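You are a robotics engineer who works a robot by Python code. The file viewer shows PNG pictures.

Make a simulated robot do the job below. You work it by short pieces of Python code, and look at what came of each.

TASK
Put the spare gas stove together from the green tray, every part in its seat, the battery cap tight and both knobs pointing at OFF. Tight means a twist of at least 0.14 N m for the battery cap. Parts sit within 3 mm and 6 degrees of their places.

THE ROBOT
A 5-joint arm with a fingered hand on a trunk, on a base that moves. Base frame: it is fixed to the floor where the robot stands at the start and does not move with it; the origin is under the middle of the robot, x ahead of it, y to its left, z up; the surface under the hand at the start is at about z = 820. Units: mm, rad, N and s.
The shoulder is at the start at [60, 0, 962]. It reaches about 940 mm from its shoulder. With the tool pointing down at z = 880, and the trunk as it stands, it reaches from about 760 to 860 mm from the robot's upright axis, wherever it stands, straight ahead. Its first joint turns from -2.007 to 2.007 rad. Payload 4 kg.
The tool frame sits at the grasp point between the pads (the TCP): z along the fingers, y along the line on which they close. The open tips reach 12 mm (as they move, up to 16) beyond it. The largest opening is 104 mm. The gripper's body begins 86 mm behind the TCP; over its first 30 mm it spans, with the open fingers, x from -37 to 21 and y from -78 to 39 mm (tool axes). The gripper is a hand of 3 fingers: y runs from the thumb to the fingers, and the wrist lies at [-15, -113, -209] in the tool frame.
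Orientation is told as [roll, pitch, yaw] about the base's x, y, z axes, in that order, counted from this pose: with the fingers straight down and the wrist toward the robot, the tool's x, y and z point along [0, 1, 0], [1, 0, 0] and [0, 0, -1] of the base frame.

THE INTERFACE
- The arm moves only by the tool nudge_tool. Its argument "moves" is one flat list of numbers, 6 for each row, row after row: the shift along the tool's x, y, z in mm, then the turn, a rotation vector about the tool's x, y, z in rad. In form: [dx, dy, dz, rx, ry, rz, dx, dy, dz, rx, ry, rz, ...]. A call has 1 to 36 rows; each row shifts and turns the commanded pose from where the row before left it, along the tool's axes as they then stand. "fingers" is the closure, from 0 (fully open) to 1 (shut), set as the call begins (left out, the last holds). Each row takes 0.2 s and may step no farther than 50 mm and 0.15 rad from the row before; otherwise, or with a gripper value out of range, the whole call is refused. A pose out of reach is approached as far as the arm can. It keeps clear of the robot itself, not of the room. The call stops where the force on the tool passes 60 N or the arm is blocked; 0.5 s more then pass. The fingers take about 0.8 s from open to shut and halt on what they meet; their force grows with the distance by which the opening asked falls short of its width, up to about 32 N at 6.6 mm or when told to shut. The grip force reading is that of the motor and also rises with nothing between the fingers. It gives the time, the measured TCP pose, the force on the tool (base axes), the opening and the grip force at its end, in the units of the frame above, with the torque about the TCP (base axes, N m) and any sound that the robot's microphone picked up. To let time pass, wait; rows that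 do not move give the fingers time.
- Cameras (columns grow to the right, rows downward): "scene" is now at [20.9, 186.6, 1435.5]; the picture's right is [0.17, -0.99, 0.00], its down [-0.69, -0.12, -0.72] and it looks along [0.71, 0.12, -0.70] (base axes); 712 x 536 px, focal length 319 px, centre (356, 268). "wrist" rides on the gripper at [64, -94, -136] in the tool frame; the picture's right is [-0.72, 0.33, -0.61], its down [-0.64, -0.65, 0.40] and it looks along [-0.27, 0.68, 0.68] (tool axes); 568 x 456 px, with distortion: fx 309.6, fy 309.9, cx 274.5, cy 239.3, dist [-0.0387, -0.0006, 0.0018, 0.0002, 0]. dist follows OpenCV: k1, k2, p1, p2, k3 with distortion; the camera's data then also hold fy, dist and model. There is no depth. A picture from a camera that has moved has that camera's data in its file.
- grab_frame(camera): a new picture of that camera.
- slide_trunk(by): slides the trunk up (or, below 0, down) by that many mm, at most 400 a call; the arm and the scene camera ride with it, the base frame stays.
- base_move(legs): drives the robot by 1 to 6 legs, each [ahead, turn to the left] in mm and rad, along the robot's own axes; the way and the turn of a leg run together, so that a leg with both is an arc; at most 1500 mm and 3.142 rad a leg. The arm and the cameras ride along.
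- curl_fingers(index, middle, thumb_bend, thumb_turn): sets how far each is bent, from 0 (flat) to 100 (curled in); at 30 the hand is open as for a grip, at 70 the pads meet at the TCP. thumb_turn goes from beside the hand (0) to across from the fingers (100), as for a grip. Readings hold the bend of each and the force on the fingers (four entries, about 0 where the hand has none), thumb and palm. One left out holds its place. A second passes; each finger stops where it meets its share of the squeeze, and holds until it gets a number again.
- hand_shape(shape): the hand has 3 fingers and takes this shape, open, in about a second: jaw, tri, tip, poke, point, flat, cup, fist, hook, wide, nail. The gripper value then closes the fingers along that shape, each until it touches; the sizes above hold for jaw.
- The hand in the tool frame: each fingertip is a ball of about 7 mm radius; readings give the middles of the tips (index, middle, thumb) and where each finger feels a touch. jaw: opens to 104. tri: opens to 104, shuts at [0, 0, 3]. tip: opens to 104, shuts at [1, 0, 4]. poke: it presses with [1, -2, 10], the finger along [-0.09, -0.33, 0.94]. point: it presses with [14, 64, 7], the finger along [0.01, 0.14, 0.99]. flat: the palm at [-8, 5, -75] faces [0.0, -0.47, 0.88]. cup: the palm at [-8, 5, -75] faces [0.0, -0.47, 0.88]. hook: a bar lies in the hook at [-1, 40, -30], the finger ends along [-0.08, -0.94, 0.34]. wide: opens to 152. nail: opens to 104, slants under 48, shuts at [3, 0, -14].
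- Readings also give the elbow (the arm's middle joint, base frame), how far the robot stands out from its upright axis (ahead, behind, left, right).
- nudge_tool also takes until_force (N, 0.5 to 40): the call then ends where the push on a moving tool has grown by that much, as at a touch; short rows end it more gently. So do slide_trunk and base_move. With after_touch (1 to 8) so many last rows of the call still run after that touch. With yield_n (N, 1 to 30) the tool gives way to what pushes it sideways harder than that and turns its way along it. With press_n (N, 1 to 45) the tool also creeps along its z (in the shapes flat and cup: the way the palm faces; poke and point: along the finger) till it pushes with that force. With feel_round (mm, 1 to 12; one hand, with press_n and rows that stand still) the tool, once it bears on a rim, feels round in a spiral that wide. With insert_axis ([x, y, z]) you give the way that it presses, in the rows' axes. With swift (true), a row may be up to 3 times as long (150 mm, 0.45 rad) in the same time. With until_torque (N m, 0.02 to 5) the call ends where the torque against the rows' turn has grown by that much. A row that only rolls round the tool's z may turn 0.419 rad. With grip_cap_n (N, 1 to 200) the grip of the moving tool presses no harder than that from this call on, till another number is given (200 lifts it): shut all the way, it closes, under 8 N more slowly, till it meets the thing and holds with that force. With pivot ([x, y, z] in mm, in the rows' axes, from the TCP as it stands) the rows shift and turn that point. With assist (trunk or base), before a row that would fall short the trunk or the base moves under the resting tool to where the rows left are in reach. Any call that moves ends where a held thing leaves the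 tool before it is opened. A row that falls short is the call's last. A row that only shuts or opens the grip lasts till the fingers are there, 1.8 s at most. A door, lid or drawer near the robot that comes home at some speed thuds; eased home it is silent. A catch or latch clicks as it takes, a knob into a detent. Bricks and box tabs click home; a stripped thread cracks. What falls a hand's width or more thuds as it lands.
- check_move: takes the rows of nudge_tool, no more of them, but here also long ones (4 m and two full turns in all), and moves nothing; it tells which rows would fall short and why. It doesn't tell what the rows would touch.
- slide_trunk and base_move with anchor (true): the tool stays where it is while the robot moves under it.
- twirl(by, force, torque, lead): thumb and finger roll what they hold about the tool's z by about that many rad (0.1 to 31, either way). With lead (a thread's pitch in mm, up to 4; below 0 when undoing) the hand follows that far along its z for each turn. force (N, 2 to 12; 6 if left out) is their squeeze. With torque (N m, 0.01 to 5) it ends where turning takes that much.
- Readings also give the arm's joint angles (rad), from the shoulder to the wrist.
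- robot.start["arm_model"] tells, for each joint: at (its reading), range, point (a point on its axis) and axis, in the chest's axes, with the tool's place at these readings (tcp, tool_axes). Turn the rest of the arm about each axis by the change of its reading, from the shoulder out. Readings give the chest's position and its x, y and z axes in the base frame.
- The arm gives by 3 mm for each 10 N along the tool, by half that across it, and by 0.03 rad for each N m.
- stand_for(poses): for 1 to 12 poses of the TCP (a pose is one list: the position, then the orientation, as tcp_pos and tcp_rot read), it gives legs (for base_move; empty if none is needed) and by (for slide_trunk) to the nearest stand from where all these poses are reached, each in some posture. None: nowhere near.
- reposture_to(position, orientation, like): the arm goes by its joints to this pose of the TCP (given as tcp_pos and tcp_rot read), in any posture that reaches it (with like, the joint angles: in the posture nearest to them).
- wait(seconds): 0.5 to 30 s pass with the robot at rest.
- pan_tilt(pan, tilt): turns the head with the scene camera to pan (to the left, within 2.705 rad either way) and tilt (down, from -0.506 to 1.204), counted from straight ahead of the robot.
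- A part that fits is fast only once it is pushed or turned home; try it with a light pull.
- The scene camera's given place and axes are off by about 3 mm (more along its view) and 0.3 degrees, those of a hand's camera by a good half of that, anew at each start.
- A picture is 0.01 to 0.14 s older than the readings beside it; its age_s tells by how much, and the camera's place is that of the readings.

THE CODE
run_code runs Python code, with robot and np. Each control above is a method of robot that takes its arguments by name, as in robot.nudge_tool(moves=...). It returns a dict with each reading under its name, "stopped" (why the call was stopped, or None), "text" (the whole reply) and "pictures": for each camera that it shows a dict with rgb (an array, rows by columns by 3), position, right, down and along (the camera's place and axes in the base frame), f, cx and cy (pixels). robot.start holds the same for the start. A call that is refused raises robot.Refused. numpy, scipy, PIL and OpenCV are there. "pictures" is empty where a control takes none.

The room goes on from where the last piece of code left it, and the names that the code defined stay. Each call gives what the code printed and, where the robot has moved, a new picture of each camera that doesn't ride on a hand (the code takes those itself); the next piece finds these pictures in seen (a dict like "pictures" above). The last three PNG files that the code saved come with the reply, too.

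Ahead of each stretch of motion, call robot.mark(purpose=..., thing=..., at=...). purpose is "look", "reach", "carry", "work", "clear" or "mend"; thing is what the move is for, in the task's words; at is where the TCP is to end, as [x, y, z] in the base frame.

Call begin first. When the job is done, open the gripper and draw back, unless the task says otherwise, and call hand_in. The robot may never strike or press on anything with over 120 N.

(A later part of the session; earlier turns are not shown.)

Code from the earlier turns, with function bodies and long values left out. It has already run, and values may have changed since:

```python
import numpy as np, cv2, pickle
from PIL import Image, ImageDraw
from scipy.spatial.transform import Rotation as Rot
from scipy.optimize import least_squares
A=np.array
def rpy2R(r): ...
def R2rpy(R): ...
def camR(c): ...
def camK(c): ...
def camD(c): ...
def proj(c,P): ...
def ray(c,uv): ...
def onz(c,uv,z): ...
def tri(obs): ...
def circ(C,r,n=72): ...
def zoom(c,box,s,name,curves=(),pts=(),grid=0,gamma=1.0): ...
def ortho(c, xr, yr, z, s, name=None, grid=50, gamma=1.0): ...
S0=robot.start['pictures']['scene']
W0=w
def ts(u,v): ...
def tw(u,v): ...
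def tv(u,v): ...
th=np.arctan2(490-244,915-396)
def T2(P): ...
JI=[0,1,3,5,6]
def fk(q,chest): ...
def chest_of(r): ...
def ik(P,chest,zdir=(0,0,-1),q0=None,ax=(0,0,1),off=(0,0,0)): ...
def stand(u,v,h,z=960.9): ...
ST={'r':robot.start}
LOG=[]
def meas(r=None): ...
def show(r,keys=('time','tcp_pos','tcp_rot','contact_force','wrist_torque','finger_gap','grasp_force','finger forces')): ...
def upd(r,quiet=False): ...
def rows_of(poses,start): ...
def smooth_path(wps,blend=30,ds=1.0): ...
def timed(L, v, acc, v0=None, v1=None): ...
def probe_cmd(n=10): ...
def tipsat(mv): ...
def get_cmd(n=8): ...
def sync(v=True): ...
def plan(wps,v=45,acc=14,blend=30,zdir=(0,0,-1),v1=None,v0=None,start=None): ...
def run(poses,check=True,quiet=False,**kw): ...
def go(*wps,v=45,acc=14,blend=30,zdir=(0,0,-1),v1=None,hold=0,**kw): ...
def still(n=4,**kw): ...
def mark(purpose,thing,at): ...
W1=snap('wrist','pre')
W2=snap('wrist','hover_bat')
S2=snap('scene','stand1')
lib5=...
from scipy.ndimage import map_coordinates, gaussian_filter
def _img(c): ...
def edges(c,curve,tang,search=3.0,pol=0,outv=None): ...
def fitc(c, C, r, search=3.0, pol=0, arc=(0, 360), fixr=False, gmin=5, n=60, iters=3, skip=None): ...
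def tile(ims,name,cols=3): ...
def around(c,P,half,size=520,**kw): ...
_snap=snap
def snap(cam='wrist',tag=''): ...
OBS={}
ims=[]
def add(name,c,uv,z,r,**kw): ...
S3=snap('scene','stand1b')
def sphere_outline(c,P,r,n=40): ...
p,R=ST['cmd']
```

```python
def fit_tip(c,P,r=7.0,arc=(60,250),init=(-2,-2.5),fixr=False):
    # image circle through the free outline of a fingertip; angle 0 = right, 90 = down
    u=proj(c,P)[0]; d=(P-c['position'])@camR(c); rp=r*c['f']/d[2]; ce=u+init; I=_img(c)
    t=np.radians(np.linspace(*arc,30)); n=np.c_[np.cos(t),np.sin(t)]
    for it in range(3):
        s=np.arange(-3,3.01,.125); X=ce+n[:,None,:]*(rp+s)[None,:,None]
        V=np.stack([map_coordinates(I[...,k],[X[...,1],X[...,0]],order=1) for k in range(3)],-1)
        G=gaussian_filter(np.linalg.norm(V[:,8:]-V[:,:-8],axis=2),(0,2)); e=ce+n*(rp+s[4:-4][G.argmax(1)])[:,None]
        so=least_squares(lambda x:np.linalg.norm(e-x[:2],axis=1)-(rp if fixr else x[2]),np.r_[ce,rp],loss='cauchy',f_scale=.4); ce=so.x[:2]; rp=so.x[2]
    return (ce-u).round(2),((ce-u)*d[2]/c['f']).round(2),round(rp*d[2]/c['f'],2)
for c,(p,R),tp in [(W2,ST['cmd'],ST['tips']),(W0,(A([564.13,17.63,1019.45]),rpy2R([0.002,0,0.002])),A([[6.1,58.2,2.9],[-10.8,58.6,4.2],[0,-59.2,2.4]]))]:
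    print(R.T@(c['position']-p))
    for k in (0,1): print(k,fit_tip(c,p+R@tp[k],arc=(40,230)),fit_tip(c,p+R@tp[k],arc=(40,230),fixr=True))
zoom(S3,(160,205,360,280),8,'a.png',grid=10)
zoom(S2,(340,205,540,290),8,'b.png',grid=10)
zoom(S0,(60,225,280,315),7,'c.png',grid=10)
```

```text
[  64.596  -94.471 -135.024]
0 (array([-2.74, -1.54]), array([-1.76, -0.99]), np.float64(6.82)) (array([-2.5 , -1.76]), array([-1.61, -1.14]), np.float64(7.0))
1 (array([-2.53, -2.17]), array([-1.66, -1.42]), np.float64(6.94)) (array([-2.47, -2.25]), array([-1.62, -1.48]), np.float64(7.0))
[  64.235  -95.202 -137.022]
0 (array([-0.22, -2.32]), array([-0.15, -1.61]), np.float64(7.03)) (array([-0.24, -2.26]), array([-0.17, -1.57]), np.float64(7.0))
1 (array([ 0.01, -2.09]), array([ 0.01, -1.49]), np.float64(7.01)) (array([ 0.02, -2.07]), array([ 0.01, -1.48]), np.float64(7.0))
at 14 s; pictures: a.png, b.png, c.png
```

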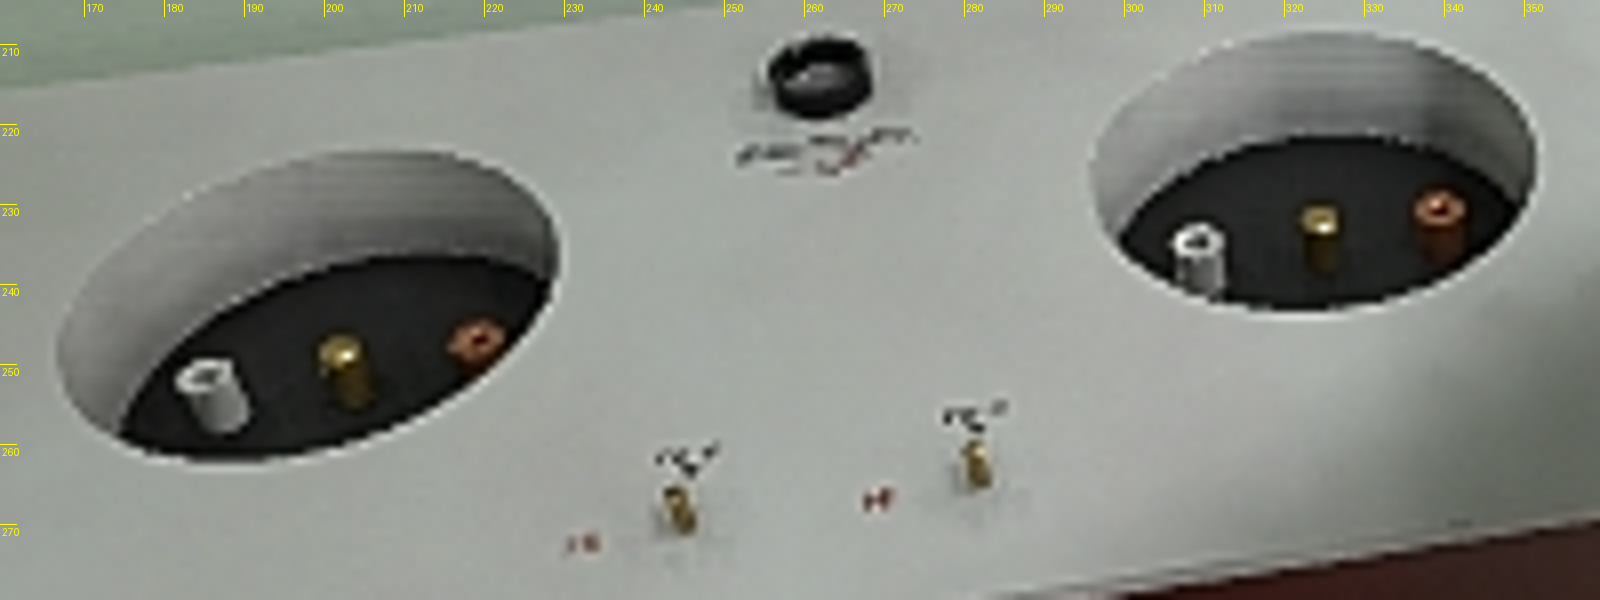

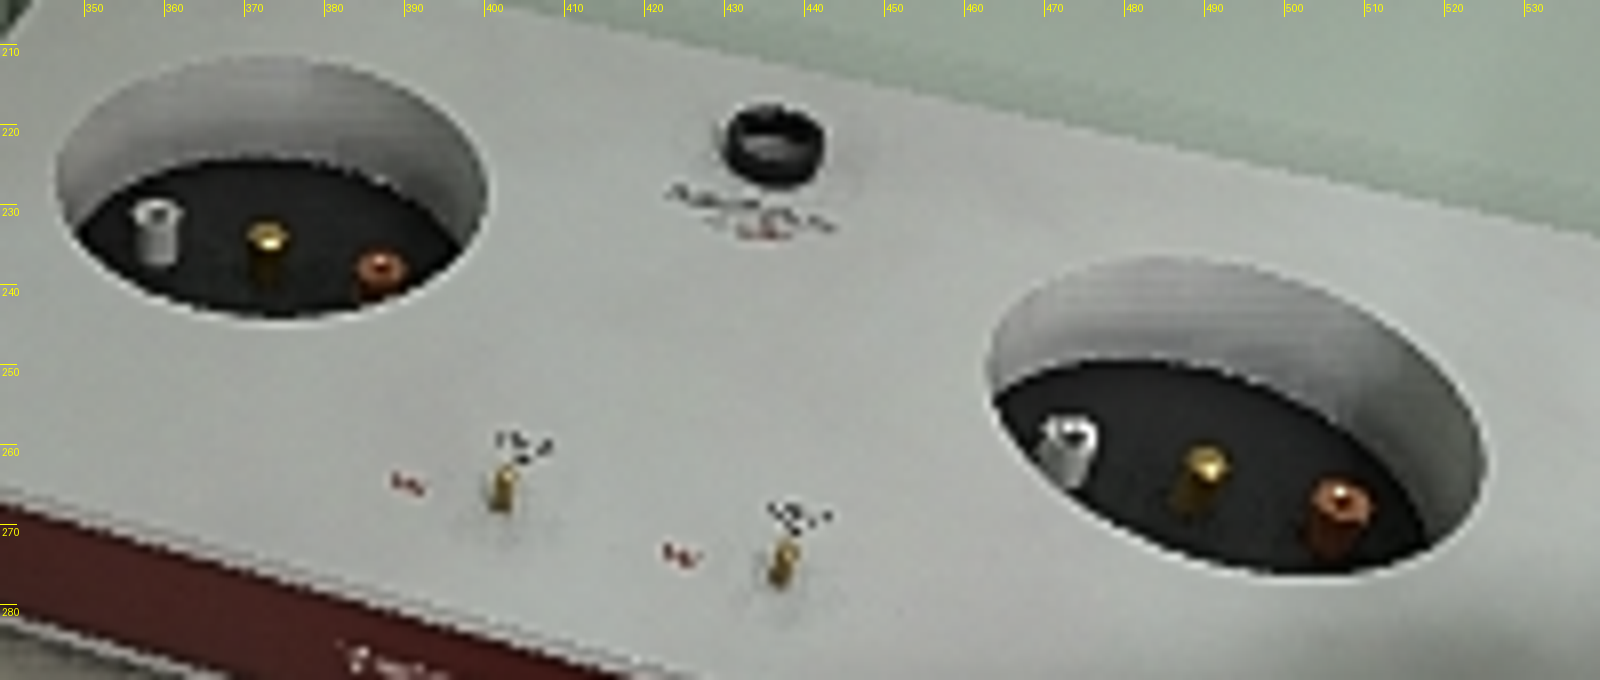

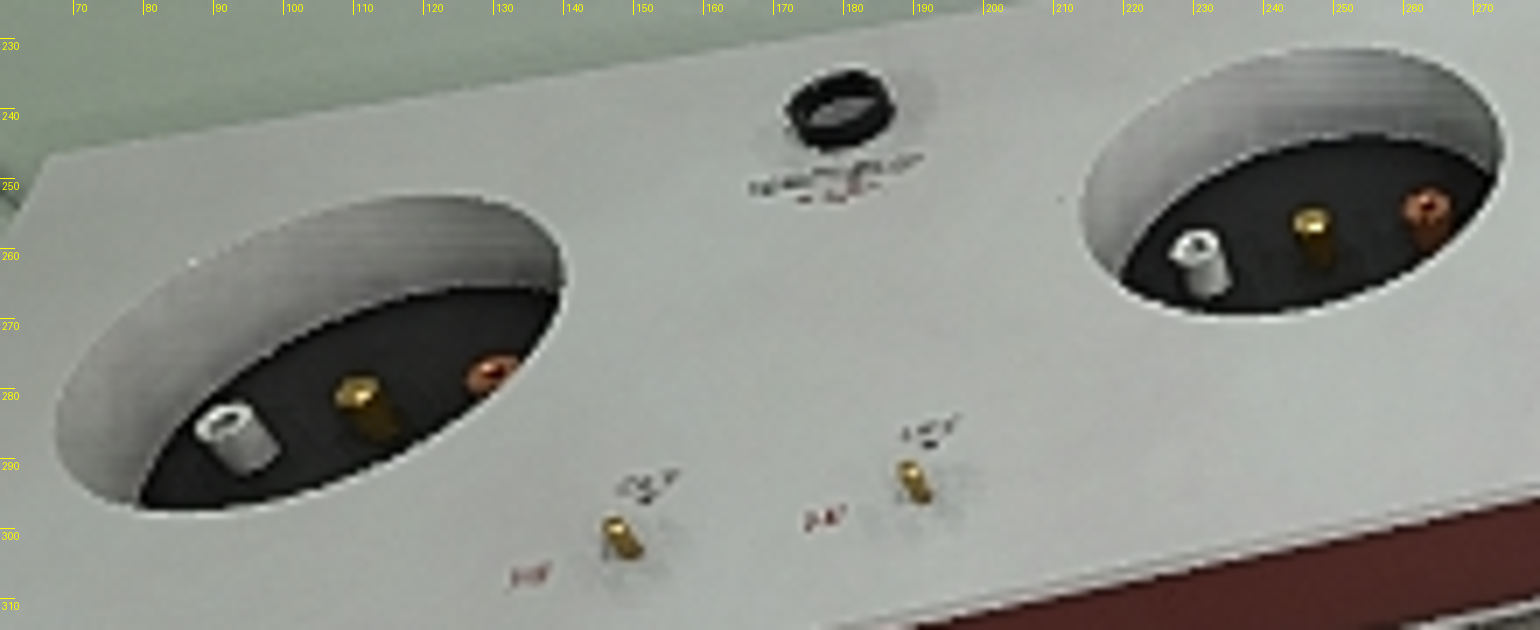

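```python
def z2(p,x0,y0,s): return (x0+p[0]/s-.5,y0+p[1]/s-.5)
nm=['igL','jetL','tcL','igR','jetR','tcR','stemL','stemR','btube']
a3=[(207,376),(340,352),(478,341),(1198,242),(1320,220),(1440,209),(677,495),(975,450),(820,68)]
a2=[(158,214),(268,236),(381,267),(1071,435),(1208,464),(1342,500),(506,475),(786,550),(775,136)]
a0=[(224,423),(358,392),(493,373),(1195,247),(1311,222),(1427,206),(615,526),(909,470),(839,100)]
SO={n:[(S3,z2(a,160,205,8)),(S2,z2(b,340,205,8)),(S0,z2(c,60,225,7))] for n,a,b,c in zip(nm,a3,a2,a0)}
known={'bat':([613.4,137.3,873.9],[(S0,ts(775,463)),(S2,z2((1357,623),535,290,8))]),
 'tube2':([570.5,138.9,854],[(S0,ts(763,570)),(S2,z2((1253,775),535,290,8))]),
 'tc1':([539.8,131.2,866.7],[(S0,ts(781,606)),(S2,z2((1310,864),535,290,8))]),
 'bcap':([661.8,211.9,850],[(S0,ts(608,408)),(S2,z2((983,368),535,290,8))]),
 'ring1':([689,118.2,842],[(S0,ts(817,406))])}
for n,pa,pb in [('head1',ts(234,483),(296,187)),('head2',ts(427,445),(641,279)),('tube1',ts(592,660),(867,752)),('ig1',ts(528,660),(771,698)),('ig2',ts(655,632),(1032,779)),('cap1',ts(252,738),(213,564)),('cap2',ts(598,565),(892,607))]:
    SO[n]=[(S0,pa),(S2,z2(pb,535,290,8))]
def adj(c,x):
    d=dict(c); Rc=camR(c); R2=Rc@Rot.from_rotvec(x[3:6]).as_matrix(); d['position']=c['position']+Rc@x[:3]; d['right'],d['down'],d['along']=R2.T; return d
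names=list(SO); X0=np.concatenate([np.zeros(6)]+[tri(SO[n])[0] for n in names])
def f(x):
    out=[x[:3]/3,x[3:6]/0.005]
    for k,n in enumerate(names):
        for c,u in SO[n]: out.append((proj(adj(c,x),x[6+3*k:9+3*k])[0]-u)/0.4)
    for n,(P,o) in known.items():
        for c,u in o: out.append((proj(adj(c,x),P)[0]-u)/0.4)
    return np.concatenate(out)
s=least_squares(f,X0,x_scale=np.r_[1,1,1,.002,.002,.002,np.ones(len(X0)-6)]); SX=s.x[:6]; print(SX,np.sqrt(np.mean(s.fun**2)))
PP={n:s.x[6+3*k:9+3*k] for k,n in enumerate(names)}
for n in names: print(n,PP[n].round(1),T2(PP[n]))
for n,o in OBS.items(): PP[n]=tri(o)[0]
f=fitc(W2,[613.4,137.3,872],13,search=2,arc=(70,290)); print(f['C'],f['r'])
f=fitc(W0,[613.4,137.3,872],13,search=2,arc=(70,290)); print(f['C'],f['r'])
f=fitc(W2,[613.4,137.3,824],13,search=3,arc=(-80,80),fixr=True); print(f['C'],f['r'])
f=fitc(W0,[613.4,137.3,824],13,search=3,arc=(-80,80),fixr=True); print(f['C'],f['r'])
```

```text
[ 1.592  2.475 -0.556 -0.003 -0.001 -0.004] 0.32535822899237843
igL [422.2 894.1 870.9] [764. 627.]
jetL [442.4 858.9 871.1] [768. 587.]
tcL [458.8 819.4 870.6] [766. 544.]
igR [563.6 608.9 868.1] [770. 309.]
jetR [581.7 570.6 870.4] [770. 266.]
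tcR [602.  533.7 866.4] [773. 224.]
stemL [376.7 695.8 909.9] [638. 467.]
stemR [413.3 620.4 909.4] [639. 384.]
btube [582.4 749.4 903.3] [847. 428.]
head1 [574.  362.7 863. ] [674.  82.]
head2 [611.9 286.2 861.9] [675.  -3.]
tube1 [510.  202.7 854.3] [548. -35.]
ig1 [492.8 226.4 869.8] [542.  -6.]
ig2 [514.5 179.6 870. ] [542. -58.]
cap1 [458.9 328.4 841. ] [555. 100.]
cap2 [572.  206.1 841.9] [605. -59.]
[613.44  137.443 872.   ] 12.291098818680771
[613.33  137.357 872.   ] 12.761712819864215
[613.965 137.362 824.   ] 13
[613.97  137.929 824.   ] 13
at 14 s; pictures: none, as the robot has not moved
```

```python
lib6 = r'''
DCAM=A([-1.5,-0.6,0.0])
def calw(c):
    if 'raw' not in c: c['raw']=c['position'].copy()
    c['position']=c['raw']+c['tcp'][1]@DCAM; return c
_snap2=snap
def snap(cam='wrist',tag=''):
    c=_snap2(cam,tag)
    if cam=='wrist':
        calw(c); p,R=ST['cmd']; c['he']=R.T@(c['raw']-p)
    else:
        c.update({k:v for k,v in adj(c,SX).items()})
    return c
def Rdown(P): return ik(P,chest_of(ST['r']))[1]
def tcp_for(P,off):
    # TCP place such that the tool point off lies at P (tool down)
    R=Rdown(P); Q=A(P,float)-R@A(off,float); R=Rdown(Q); return A(P,float)-R@A(off,float)
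def clo(gap): return float(np.clip(1-gap/104.,0,1))
def tips_w(): p,R=ST['cmd']; return p+A(ST['r']['fingertips'])@R.T
def wview(c,name='w.png',s=2,**kw): zoom(c,(0,0,568,456),s,name,grid=50,**kw)
'''
open('lib6.py','w').write(lib6); exec(lib6)
for c in (W0,W1,W2): calw(c)
for n,o in OBS.items(): PP[n]=tri(o)[0]
B=A([PP['bat'][0],PP['bat'][1],872.]); print(B)
g=tcp_for(B+[0,0,-6],(-2,0.5,3.6)); print(g)
mark('reach','battery',g)
r=go(g+[0,0,45],g,v=35,acc=10,fingers=clo(46))
W3=snap('wrist','at_bat'); print(W3['he'],r['fingertips'])
f=fitc(W3,B,12.7,search=2.5,arc=(70,290)); print(f['C'],f['r'],f['res'])
wview(W3,curves=[circ(B,12.8)]+[sphere_outline(W3,t,7) for t in tips_w()])
```

```text
[612.755 135.842 872.   ]
[612.716 137.903 869.6  ]
time=16.2 | tcp_pos=[612.1, 135.6, 869.3] | tcp_rot=[-0.001, 0.001, -0.224] | contact_force=[0.0, 0.9, 0.7] | wrist_torque=[0.01, -0.02, -0.02] | finger_gap=45.4 | grasp_force=0.0 | finger forces=[0.0, 0.1, 0.1, 0.0, 0.0, 0.1] | stopped: None
   extra: {"joints allow a turn about the tool's z of": [0.0, 0.0]}
[  62.707  -94.483 -135.8  ] [[6.0, 30.2, 4.5], [-11.1, 30.2, 3.9], [-0.4, -30.8, 2.3]]
[612.698 134.899 872.   ] 12.702136396039498 0.1923632224075616
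at 16 s; pictures: scene, w.png
```

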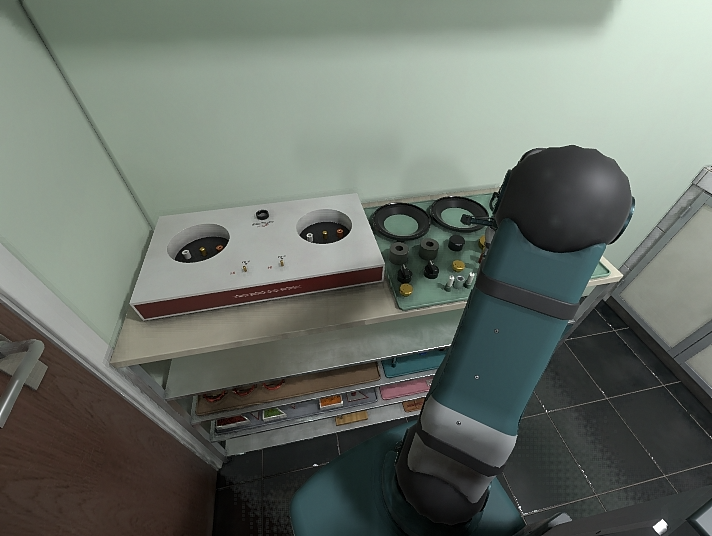

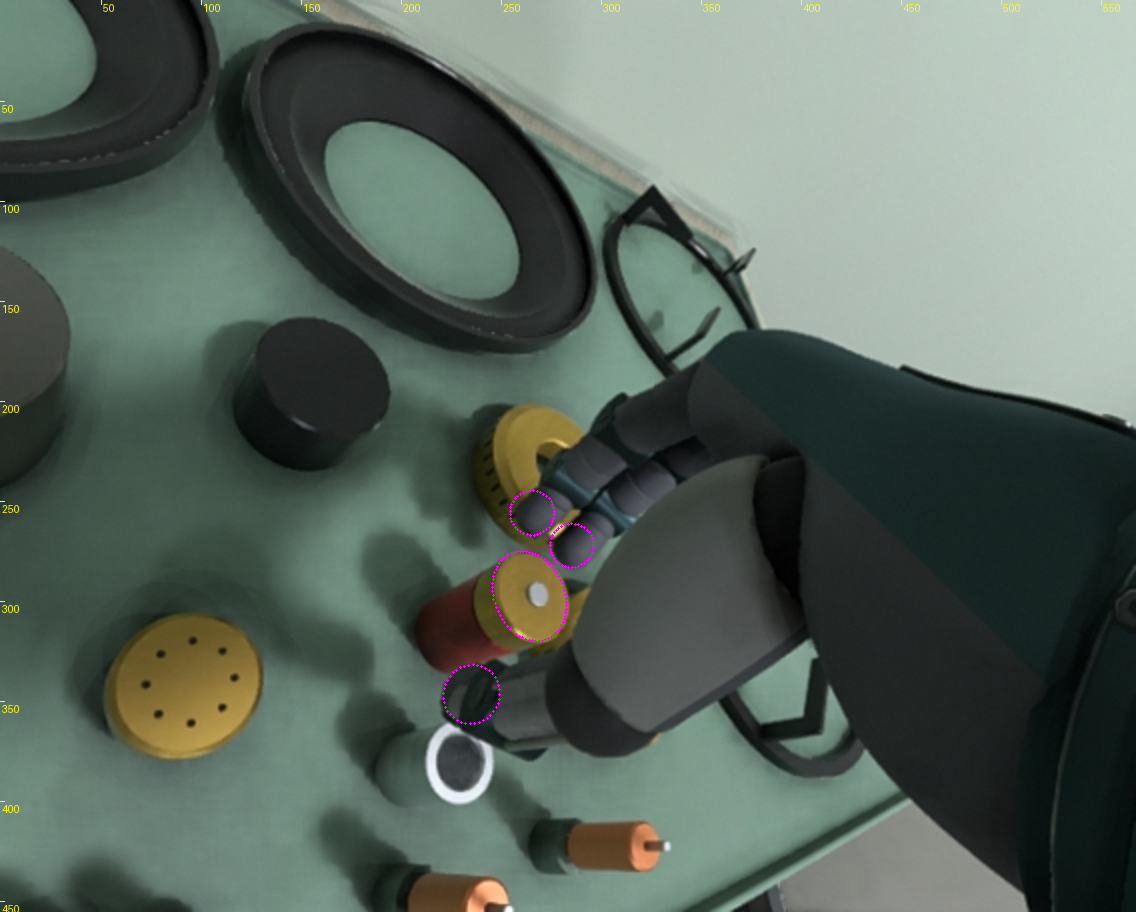

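```python
print(r['text']); sync()
for L in LOG[-4:]:
    q=A(L['joint angles'])[JI]; print(L['tcp_pos'],fk(q,chest_of(L))[0].round(1),L['chest position'],np.arctan2(L['chest axes'][0][1],L['chest axes'][0][0]).round(4))
p,R=meas(); print(R.T@(W3['raw']-p))
p,R=ST['cmd']; print(ST['tips'])
for k in (0,1): print(k,fit_tip(W3,p+R@ST['tips'][k],arc=(60,200),init=(0,0),fixr=True))
```

```text
time: 16.2
tcp_pos: [612.1, 135.6, 869.3]
tcp_rot: [-0.001, 0.001, -0.224]
contact_force: [0.0, 0.9, 0.7]
wrist_torque: [0.01, -0.02, -0.02]
finger_gap: 45.4
grasp_force: 0.0
shape: jaw
bend: [52.0, 53.0, 52.0, 100.0]
finger forces: [0.0, 0.1, 0.1, 0.0, 0.0, 0.1]
fingertips: [[6.0, 30.2, 4.5], [-11.1, 30.2, 3.9], [-0.4, -30.8, 2.3]]
joint angles: [0.876, 0.332, 0.0, 1.913, 0.0, 0.253, -0.002]
elbow: [206.0, 213.9, 1268.5]
joints allow a turn about the tool's z of: [0.0, 0.0]
trunk travel left (down, up): [-475.0, 515.0]
robot x, y, heading: [15.3, 212.2, 0.648]
stands out: [477.0, 286.0, 326.0, 483.0]
chest position: [15.7, 212.5, 962.0]
chest axes: [[0.7961, 0.6052, -0.0001], [-0.6052, 0.7961, 0.0001], [0.0002, 0.0, 1.0]]
head pan, tilt: [-0.419, 0.799]
   aim [612.62 138.05 869.48] [-0.     0.    -0.226]  meas-aim [-0.52 -2.45 -0.18]  aim-tracked [-0.09  0.15 -0.12]
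[443.6, -399.7, 998.6] [ 443.1 -398.7  998.3] [-0.1, 0.5, 960.9] 0.0
[610.4, 163.1, 999.3] [610.1 163.2 999.2] [15.7, 212.6, 962.0] 0.6503
[610.2, 162.9, 999.4] [609.9 163.1 999.3] [15.5, 212.6, 962.0] 0.6501
[612.1, 135.6, 869.3] [611.9 138.1 868.9] [15.7, 212.5, 962.0] 0.65
[  65.157  -94.395 -136.071]
[[  6.138  30.014   3.72 ]
 [-10.916  29.89    3.898]
 [  0.052 -31.066   2.903]]
0 (array([2.5 , 1.22]), array([1.58, 0.77]), np.float64(7.0))
1 (array([2.17, 0.47]), array([1.4 , 0.31]), np.float64(7.0))
at 16 s; pictures: scene
```

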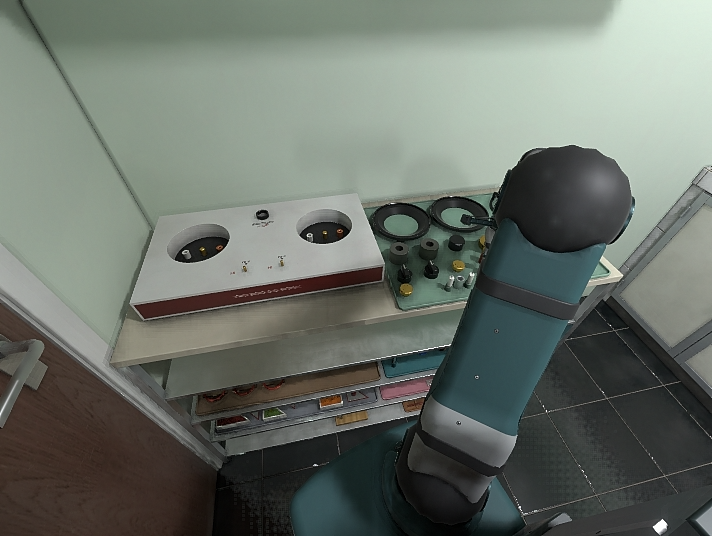

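```python
W0['cmd']=(A([564.13,17.63,1019.45]),rpy2R([0.002,0,0.002])); W0['tips']=A([[6.1,58.2,2.9],[-10.8,58.6,4.2],[0,-59.2,2.4]])
W1['cmd']=(A([443.07,-399.19,999.87]),rpy2R([0,0,-0.833])); W2['cmd']=(A([610.25,162.71,999.36]),rpy2R([0.001,-0.002,-0.183]))
W1['tips']=W2['tips']=A([[5.96,36.07,3.95],[-10.9,35.2,4.0],[-.1,-35.9,3.1]]); W3['tips']=ST['tips']; W3['cmd']=ST['cmd']
WS=[W0,W1,W2,W3]
for c in WS: print(Rot.from_matrix(c['cmd'][1].T@camR(c)).as_rotvec().round(4),(c['cmd'][1].T@(c['raw']-c['cmd'][0])).round(2))
HER=Rot.from_matrix([c['cmd'][1].T@camR(c) for c in WS]).mean().as_matrix(); HEP=A([64.3,-94.4,-136.1]); print(HER.T)
def cam_at(c,pose,hep=None,her=None):
    d=dict(c); p,R=pose; d['position']=p+R@(HEP if hep is None else hep); d['right'],d['down'],d['along']=(R@(HER if her is None else her)).T; _img(c); d['fimg']=c['fimg']; return d
I4=(np.zeros(3),np.eye(3))
for c in WS:
    d=cam_at(c,I4)
    print(c['tag'],[fit_tip(d,c['tips'][k],arc=(60,220),init=(-1,-1.5),fixr=True)[1] for k in (0,1)])
ims=[]
W3r=dict(W3)
add('bat',W3,(268.5,296.5),873.9,3.3,pol=-1,search=2); add('tube2',W3,(229.5,381),854,10,pol=-1)
add('bcap',W3,(161,187),850,21,search=2.5); add('drip2',W3,tuple(proj(W3,PP['drip2'])[0]),825,52,pol=-1,arc=(100,260),search=4)
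for n in ['bat','tube2','bcap','drip2']:
    for lab,fn in [('read',lambda c:c),('aim',lambda c:cam_at(c,c['cmd'],HEP+DCAM))]:
        print(n,lab,tri([(fn(c),u) for c,u in OBS[n]]))
```

```text
[-0.677  0.835  2.346] [  64.23  -95.2  -137.02]
[-0.681  0.842  2.344] [  64.07  -95.26 -135.73]
[-0.678  0.835  2.345] [  64.66  -94.5  -134.96]
[-0.678  0.838  2.344] [  62.56  -94.41 -135.89]
[[-0.719  0.326 -0.614]
 [-0.641 -0.652  0.405]
 [-0.269  0.684  0.678]]
W0 [array([-0.2, -2.1]), array([-0.05, -2.08])]
pre [array([-0.43, -1.68]), array([-0.42, -2.01])]
hover_bat [array([-0.48, -1.77]), array([-0.43, -2.07])]
at_bat [array([-0.35, -1.45]), array([-0.58, -1.97])]
bat at_bat [612.97 134.47 873.9 ] 3.29 0.13 60
tube2 at_bat [570.13 135.9  854.  ] 10.01 0.06 47
bcap at_bat [661.34 209.03 850.  ] 20.82 0.11 50
drip2 at_bat [802.1  203.46 825.  ] 51.61 0.05 26
bat read (array([612.268, 135.726, 874.967]), [array([0.72, 0.16]), array([-0.26, -0.02]), array([-0.82, -0.33])])
bat aim (array([613.684, 135.458, 873.77 ]), [array([-0.38, -0.32]), array([-0.17,  0.33]), array([ 0.75, -0.11])])
tube2 read (array([569.539, 137.293, 855.339]), [array([0.75, 0.22]), array([ 0.07, -0.28]), array([-1.21,  0.17])])
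tube2 aim (array([570.611, 137.074, 854.058]), [array([-0.39, -0.26]), array([-0.21,  0.27]), array([ 0.79, -0.15])])
bcap read (array([660.482, 209.889, 850.945]), [array([0.86, 0.24]), array([-0.05,  0.1 ]), array([-1.26, -0.63])])
bcap aim (array([662.432, 210.264, 849.338]), [array([-0.25, -0.21]), array([-0.14,  0.08]), array([0.55, 0.15])])
drip2 read (array([799.925, 204.298, 826.332]), [array([0.66, 0.11]), array([-0.15,  0.12]), array([-0.71, -0.39])])
drip2 aim (array([802.858, 204.668, 824.862]), [array([-0.23, -0.08]), array([0.01, 0.01]), array([0.29, 0.11])])
at 16 s; pictures: none, as the robot has not moved
```

```python
DCAM=A([-1.5,-1.1,0.5])
def snap(cam='wrist',tag=''):
    c=_snap2(cam,tag)
    if cam=='wrist':
        c['raw']=c['position'].copy(); c['rawR']=camR(c); c['tips']=A(ST['r']['fingertips'])
        # blend of aim and reading; the reading alone when the tool is loaded
        pa,Ra=ST['cmd']; Rr=c['rawR']@HER.T; pr=c['raw']-Rr@HEP; pm,Rm=meas()
        w=0.4 if np.linalg.norm(pr-pa)<3 else 1.0
        R=Ra@Rot.from_rotvec(w*Rot.from_matrix(Ra.T@Rr).as_rotvec()).as_matrix(); c['pose']=(pa+w*(pr-pa),R); c['dread']=Ra.T@(pr-pa)
        c.update(cam_at(c,c['pose'],HEP+DCAM))
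    else: c.update(adj(c,SX))
    return c
def tcam(c): return cam_at(c,(np.zeros(3),np.diag([1.,-1,-1])),HEP+DCAM)   # upright tool frame: x, -y, -z
def intool(P): return A(P)*[1,-1,-1]
r=still(5,fingers=1.0,grip_cap_n=12)
print(r['text'])
W4=snap('wrist','grip_bat'); print(W4['dread'])
f=fitc(W4,B,12.7,search=3,arc=(70,290)); print(f['C'],f['r'],f['res']); p,R=W4['pose']; print(R.T@(f['C']-p))
zoom(W4,(190,220,340,400),5,'w.png',curves=[circ(f['C'],12.8),circ(f['C']-[0,0,48],12.8)],gamma=0.7)
```

```text
time=18.1 | tcp_pos=[612.0, 135.6, 869.6] | tcp_rot=[-0.001, 0.001, -0.224] | contact_force=[0.2, -0.8, 0.0] | wrist_torque=[0.02, -0.02, -0.01] | finger_gap=17.9 | grasp_force=8.4 | finger forces=[5.4, 2.8, 0.1, 0.0, 7.7, 0.0] | stopped: None
   extra: {'mean force': [0.03, -0.07, 0.13], 'touch': [[3.3, 12.0, 3.9], [-7.7, 10.4, 4.3], [-0.4, -13.2, 3.1]], "joints allow a turn about the tool's z of": [0.0, 0.0]}
time: 18.1
tcp_pos: [612.0, 135.6, 869.6]
tcp_rot: [-0.001, 0.001, -0.224]
contact_force: [0.2, -0.8, 0.0]
mean force: [0.03, -0.07, 0.13]
wrist_torque: [0.02, -0.02, -0.01]
finger_gap: 17.9
grasp_force: 8.4
shape: jaw
bend: [63.0, 64.0, 62.0, 100.0]
finger forces: [5.4, 2.8, 0.1, 0.0, 7.7, 0.0]
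fingertips: [[5.8, 16.4, 3.9], [-11.3, 14.8, 4.2], [0.2, -19.3, 3.3]]
touch: [[3.3, 12.0, 3.9], [-7.7, 10.4, 4.3], [-0.4, -13.2, 3.1]]
joint angles: [0.876, 0.33, 0.0, 1.913, 0.0, 0.253, -0.002]
elbow: [205.6, 215.3, 1272.6]
joints allow a turn about the tool's z of: [0.0, 0.0]
trunk travel left (down, up): [-475.0, 515.0]
robot x, y, heading: [15.3, 212.2, 0.648]
stands out: [471.0, 286.0, 326.0, 475.0]
chest position: [15.6, 212.5, 962.0]
chest axes: [[0.7961, 0.6052, 0.0], [-0.6052, 0.7961, 0.0], [0.0001, 0.0, 1.0]]
head pan, tilt: [-0.419, 0.799]
[-1.71  -0.02  -0.088]
[611.8  135.63 872.  ] 12.538252109864928 0.15066650239783524
[-1.859 -0.25  -2.483]
at 18 s; pictures: scene, w.png
```

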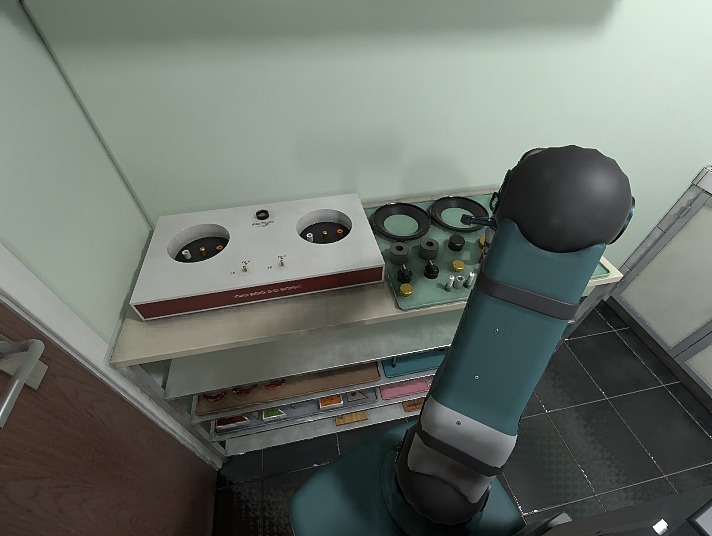

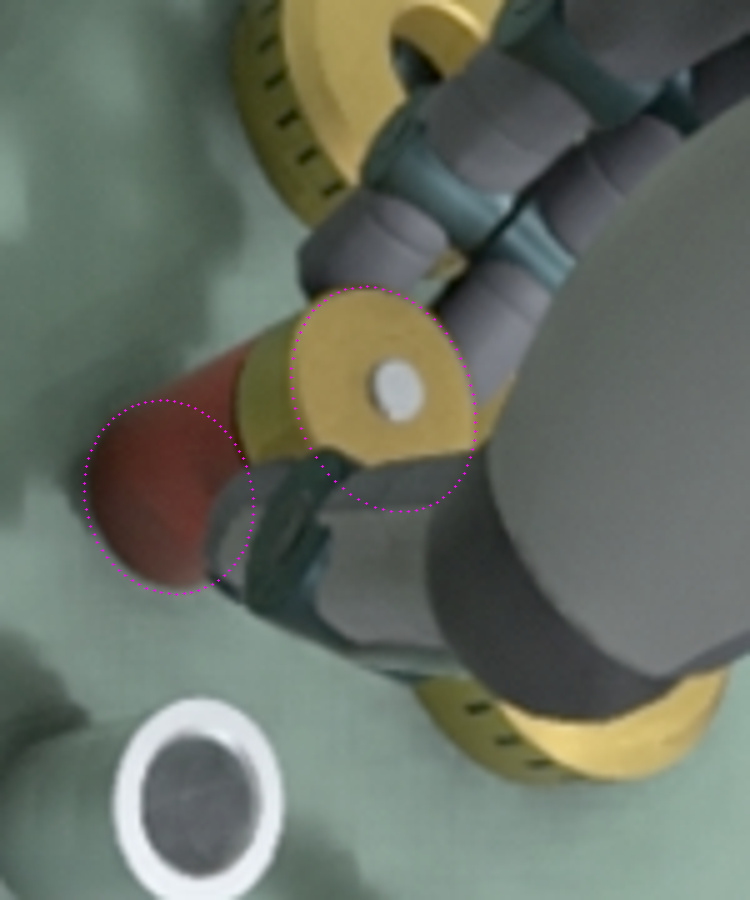

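```python
def Wd(u,v,z=0): return A([u*np.cos(th)-v*np.sin(th),u*np.sin(th)+v*np.cos(th),z])
p=ST['cmd'][0]; T=PP['btube']
mark('carry','battery',[T[0],T[1],912])
r=go([p[0],p[1],985],Wd(822,362,985),v=45,acc=10,blend=45)
W5=snap('wrist','pre_btube'); print(W5['dread'],r['fingertips'])
wview(W5,curves=[circ(T,16)],pts=[PP[n] for n in ('igR','jetR','tcR')])
```

```text
time=22.2 | tcp_pos=[588.7, 678.2, 985.2] | tcp_rot=[0.0, 0.004, 0.663] | contact_force=[-0.4, 0.8, -1.2] | wrist_torque=[0.03, 0.02, -0.03] | finger_gap=16.6 | grasp_force=12.2 | finger forces=[8.1, 5.2, 0.0, 0.0, 11.3, 0.0] | stopped: None
   extra: {'touch': [[3.8, 12.0, 4.0], [-8.2, 11.1, 3.5], [-0.6, -13.2, 2.6]], "joints allow a turn about the tool's z of": [0.0, 0.0]}
[-1.13  -0.64  -0.133] [[6.2, 15.2, 4.4], [-11.3, 14.8, 4.2], [-0.4, -17.5, 3.6]]
at 22 s; pictures: scene, w.png
```

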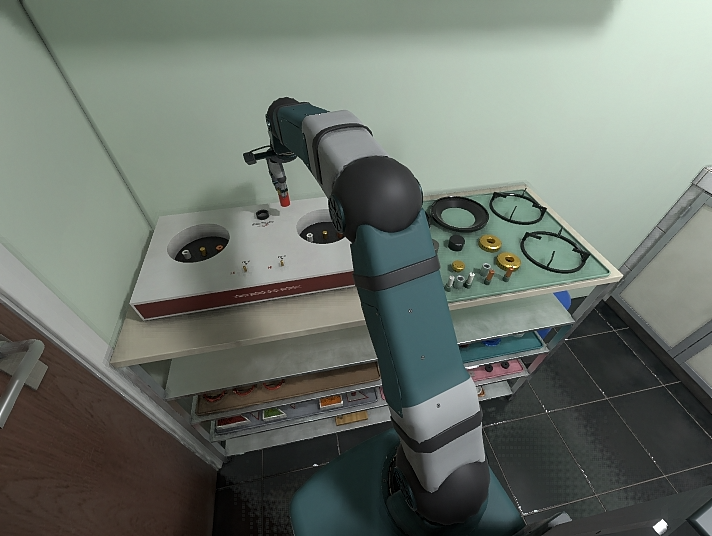

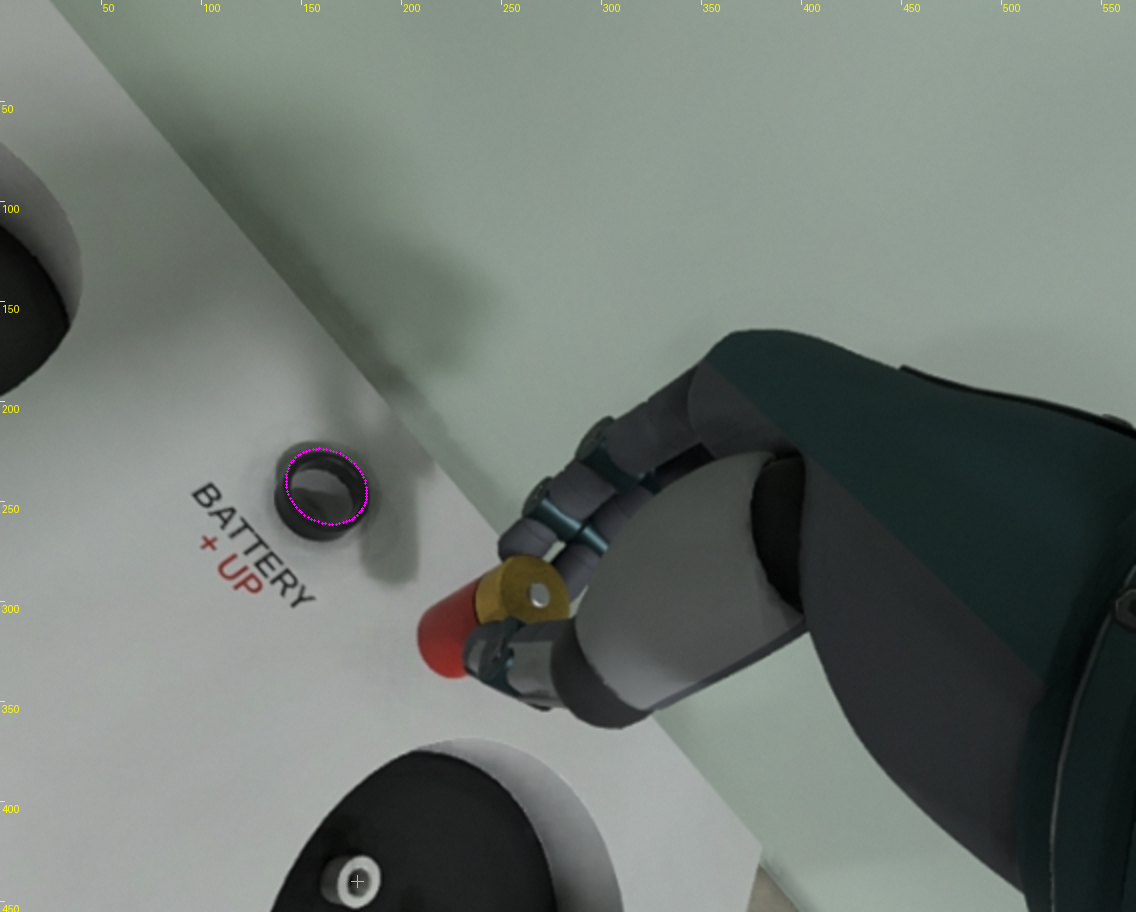

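```python
f=fitc(W5,T,18,search=2.5,arc=(100,260),pol=1); print(f['C'],f['r'],f['res'])
p,R=W5['pose']; Bh=A([-1.86,-0.25,-2.48])
ft=fitc(W5,p+R@Bh,12.6,search=2.5,arc=(120,300)); print(R.T@(ft['C']-p),ft['r'],ft['res'])
fb=fitc(W5,p+R@(Bh+[0,0,48]),12.6,search=3,arc=(-85,70)); print(R.T@(fb['C']-p),fb['r'],fb['res'])
tile([around(W5,T,36,size=720,gamma=0.5,curves=[circ(f['C'],f['r'])],grid=10),around(W5,p+R@(Bh+[0,0,20]),50,size=720,curves=[circ(ft['C'],ft['r']),circ(fb['C'],fb['r'])],grid=10)],'a.png')
```

```text
[578.879 748.729 903.334] 20.126364998211304 0.1999805005932636
[-1.437 -0.482 -2.479] 13.144834133471676 0.10483043148766318
[-2.97   0.159 45.519] 12.742568485354594 0.06771703366990779
at 22 s; pictures: a.png
```

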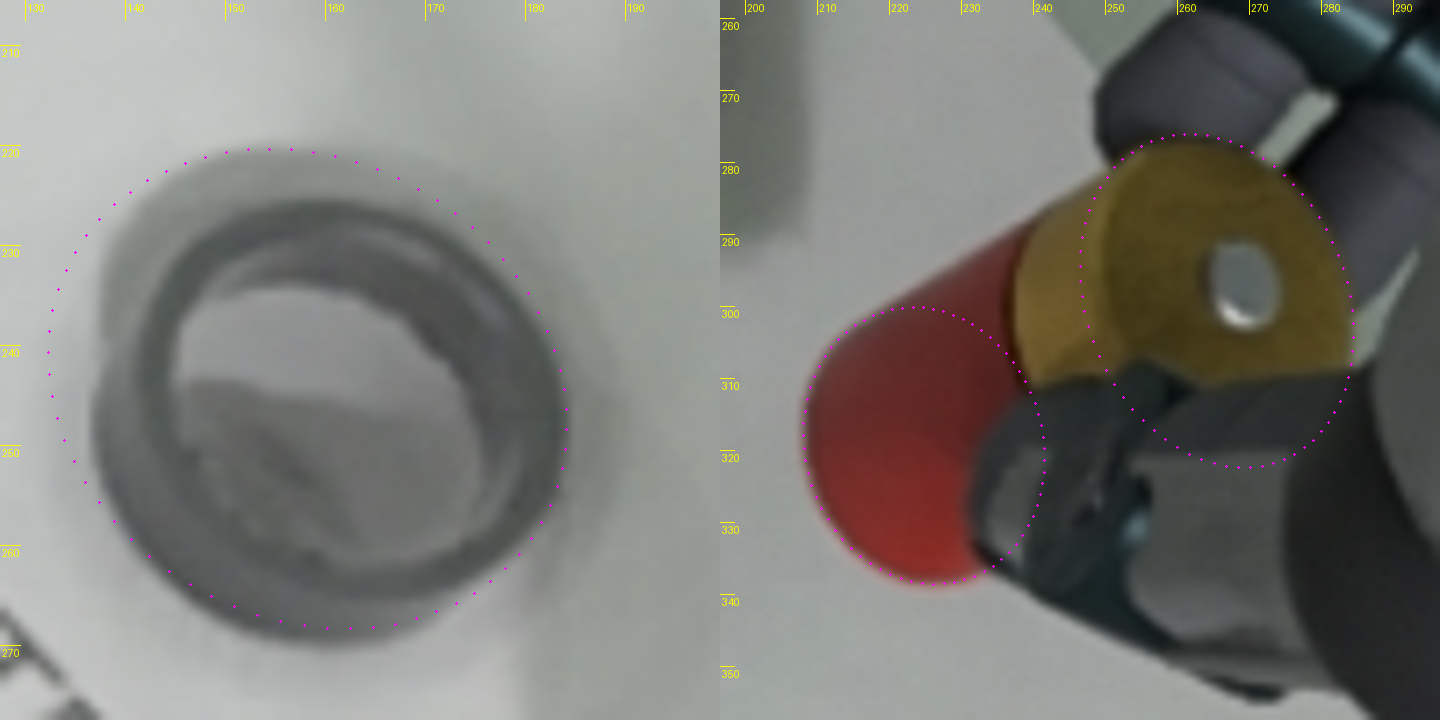

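```python
C=onz(W5,(162.5,245.5),903.3)
f=fitc(W5,C,17.2,search=1.5,arc=(-180,180),pol=1); print(f['C'],f['r'],f['res'])
f2=fitc(W5,C,14,search=1.5,arc=(-90,90),pol=-1); print(f2['C'],f2['r'],f2['res'])
OBS['btube']=[(W5,f['uv'])]; T=f['C']
Bb=A([-2.7,0.0,45.5])
g=tcp_for(T+[0,0,12],Bb)
r=go(g,v=25,acc=8)
W6=snap('wrist','over_btube'); print(W6['dread'])
f6=fitc(W6,T,f['r'],search=2,arc=(-100,100),pol=1); print(f6['C'],f6['r'],f6['res'])
p,R=W6['pose']; fb=fitc(W6,p+R@Bb,12.7,search=3,arc=(-85,70)); print(R.T@(fb['C']-p),fb['r'],fb['res'],fb['C'])
tile([around(W5,T,36,size=720,gamma=0.5,curves=[circ(f['C'],f['r']),circ(f2['C'],f2['r'])],grid=10),around(W6,T,50,size=720,gamma=0.5,curves=[circ(f6['C'],f6['r']),circ(fb['C'],fb['r'])],grid=10)],'a.png')
wview(W6)
```

```text
[581.795 747.258 903.3  ] 17.043364533082194 0.06308424412382384
[581.167 746.911 903.3  ] 13.820852638631866 0.17348304893147426
time=23.7 | tcp_pos=[581.8, 749.2, 960.9] | tcp_rot=[0.001, -0.001, 0.749] | contact_force=[0.3, -0.1, -0.2] | wrist_torque=[0.0, 0.01, -0.02] | finger_gap=16.6 | grasp_force=12.3 | finger forces=[8.1, 5.2, 0.0, 0.0, 11.1, 0.0] | stopped: None
   extra: {'touch': [[4.5, 11.3, 4.1], [-8.1, 11.6, 4.4], [-1.4, -13.4, 2.9]], "joints allow a turn about the tool's z of": [0.0, 0.0]}
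[-0.254  0.945  0.416]
[581.857 746.799 903.3  ] 16.989938833017714 0.07569632252861473
[-2.96  0.2  45.5 ] 12.982056590229778 0.09552084924979007 [582.45  747.36  915.134]
at 24 s; pictures: scene, a.png, w.png
```

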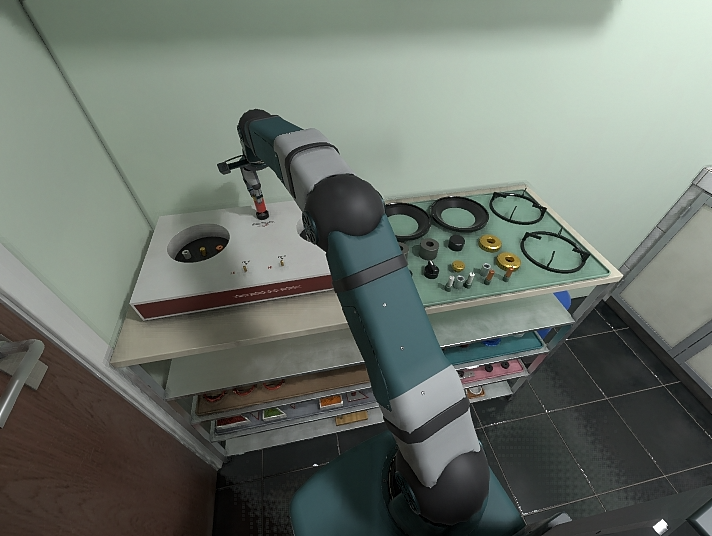

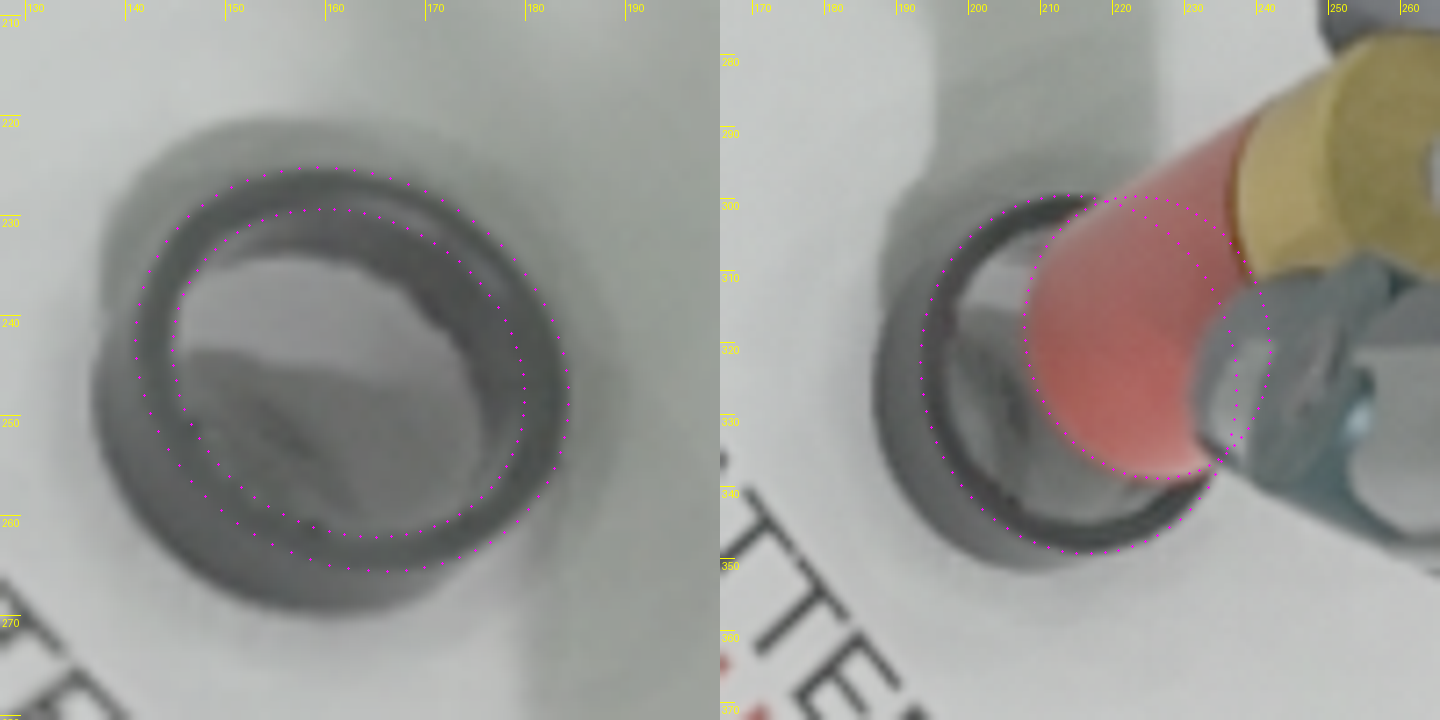

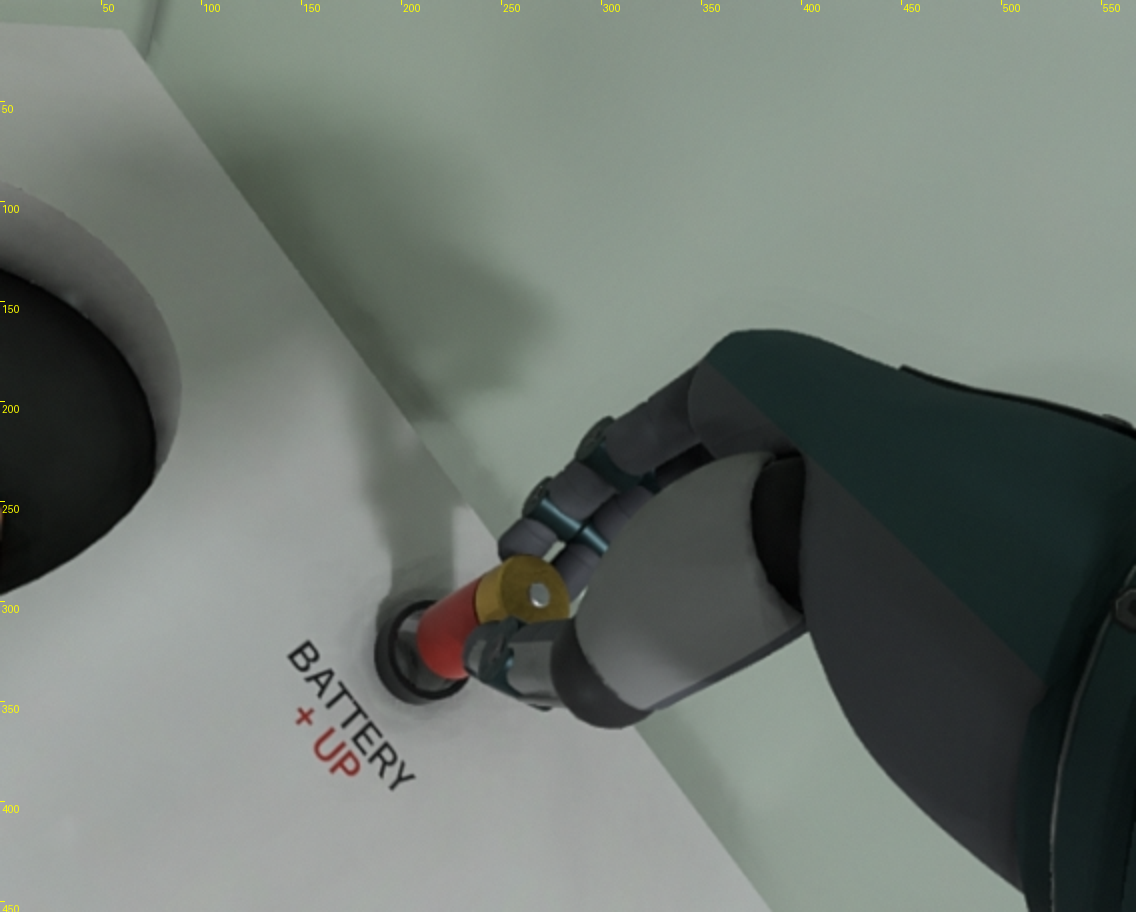

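```python
def line_poses(steps,start=None):
    # steps: list of (target, max step per row); straight segments, tool down
    p,R=start or ST['cmd']; ch=chest_of(ST['r']); out=[]; q=None
    for P,st in steps:
        P=A(P,float); n=max(1,int(np.ceil(np.linalg.norm(P-p)/st-1e-6)))
        for k in range(1,n+1):
            X=p+(P-p)*k/n; q,R2,e=ik(X,ch,q0=q); assert e<0.5,(X,e); out.append((X,R2))
        p=P
    return out
print(tri([(W5,f['uv']),(W6,f6['uv'])]))
p=ST['cmd'][0]; x,y=p[0]-0.5,p[1]-0.6
r=run(line_poses([([x,y,952],4.5),([x,y,944],2),([x,y,917],4.5)]),until_force=4)
W7=snap('wrist','in_btube'); zoom(W7,(190,220,340,400),5,'w.png',gamma=0.6)
```

```text
(array([580.981, 746.682, 904.856]), [array([-0.05,  0.03]), array([ 0.05, -0.03])])
time=26.4 | tcp_pos=[579.6, 748.4, 918.0] | tcp_rot=[0.001, -0.003, 0.749] | contact_force=[-0.6, -0.8, 1.4] | wrist_torque=[0.02, -0.04, -0.03] | finger_gap=16.7 | grasp_force=11.7 | finger forces=[7.8, 7.1, 0.0, 0.0, 11.5, 0.1] | stopped: None
   extra: {'touch': [[4.0, 11.4, 4.4], [-9.6, 10.7, 6.0], [-1.4, -12.9, 2.9]], "joints allow a turn about the tool's z of": [0.0, 0.0]}
   aim [579.36 748.7  916.81] [0.    0.    0.748]  meas-aim [ 0.24 -0.3   1.19]  aim-tracked [-0.09  0.07 -0.19]
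at 26 s; pictures: scene, w.png
```

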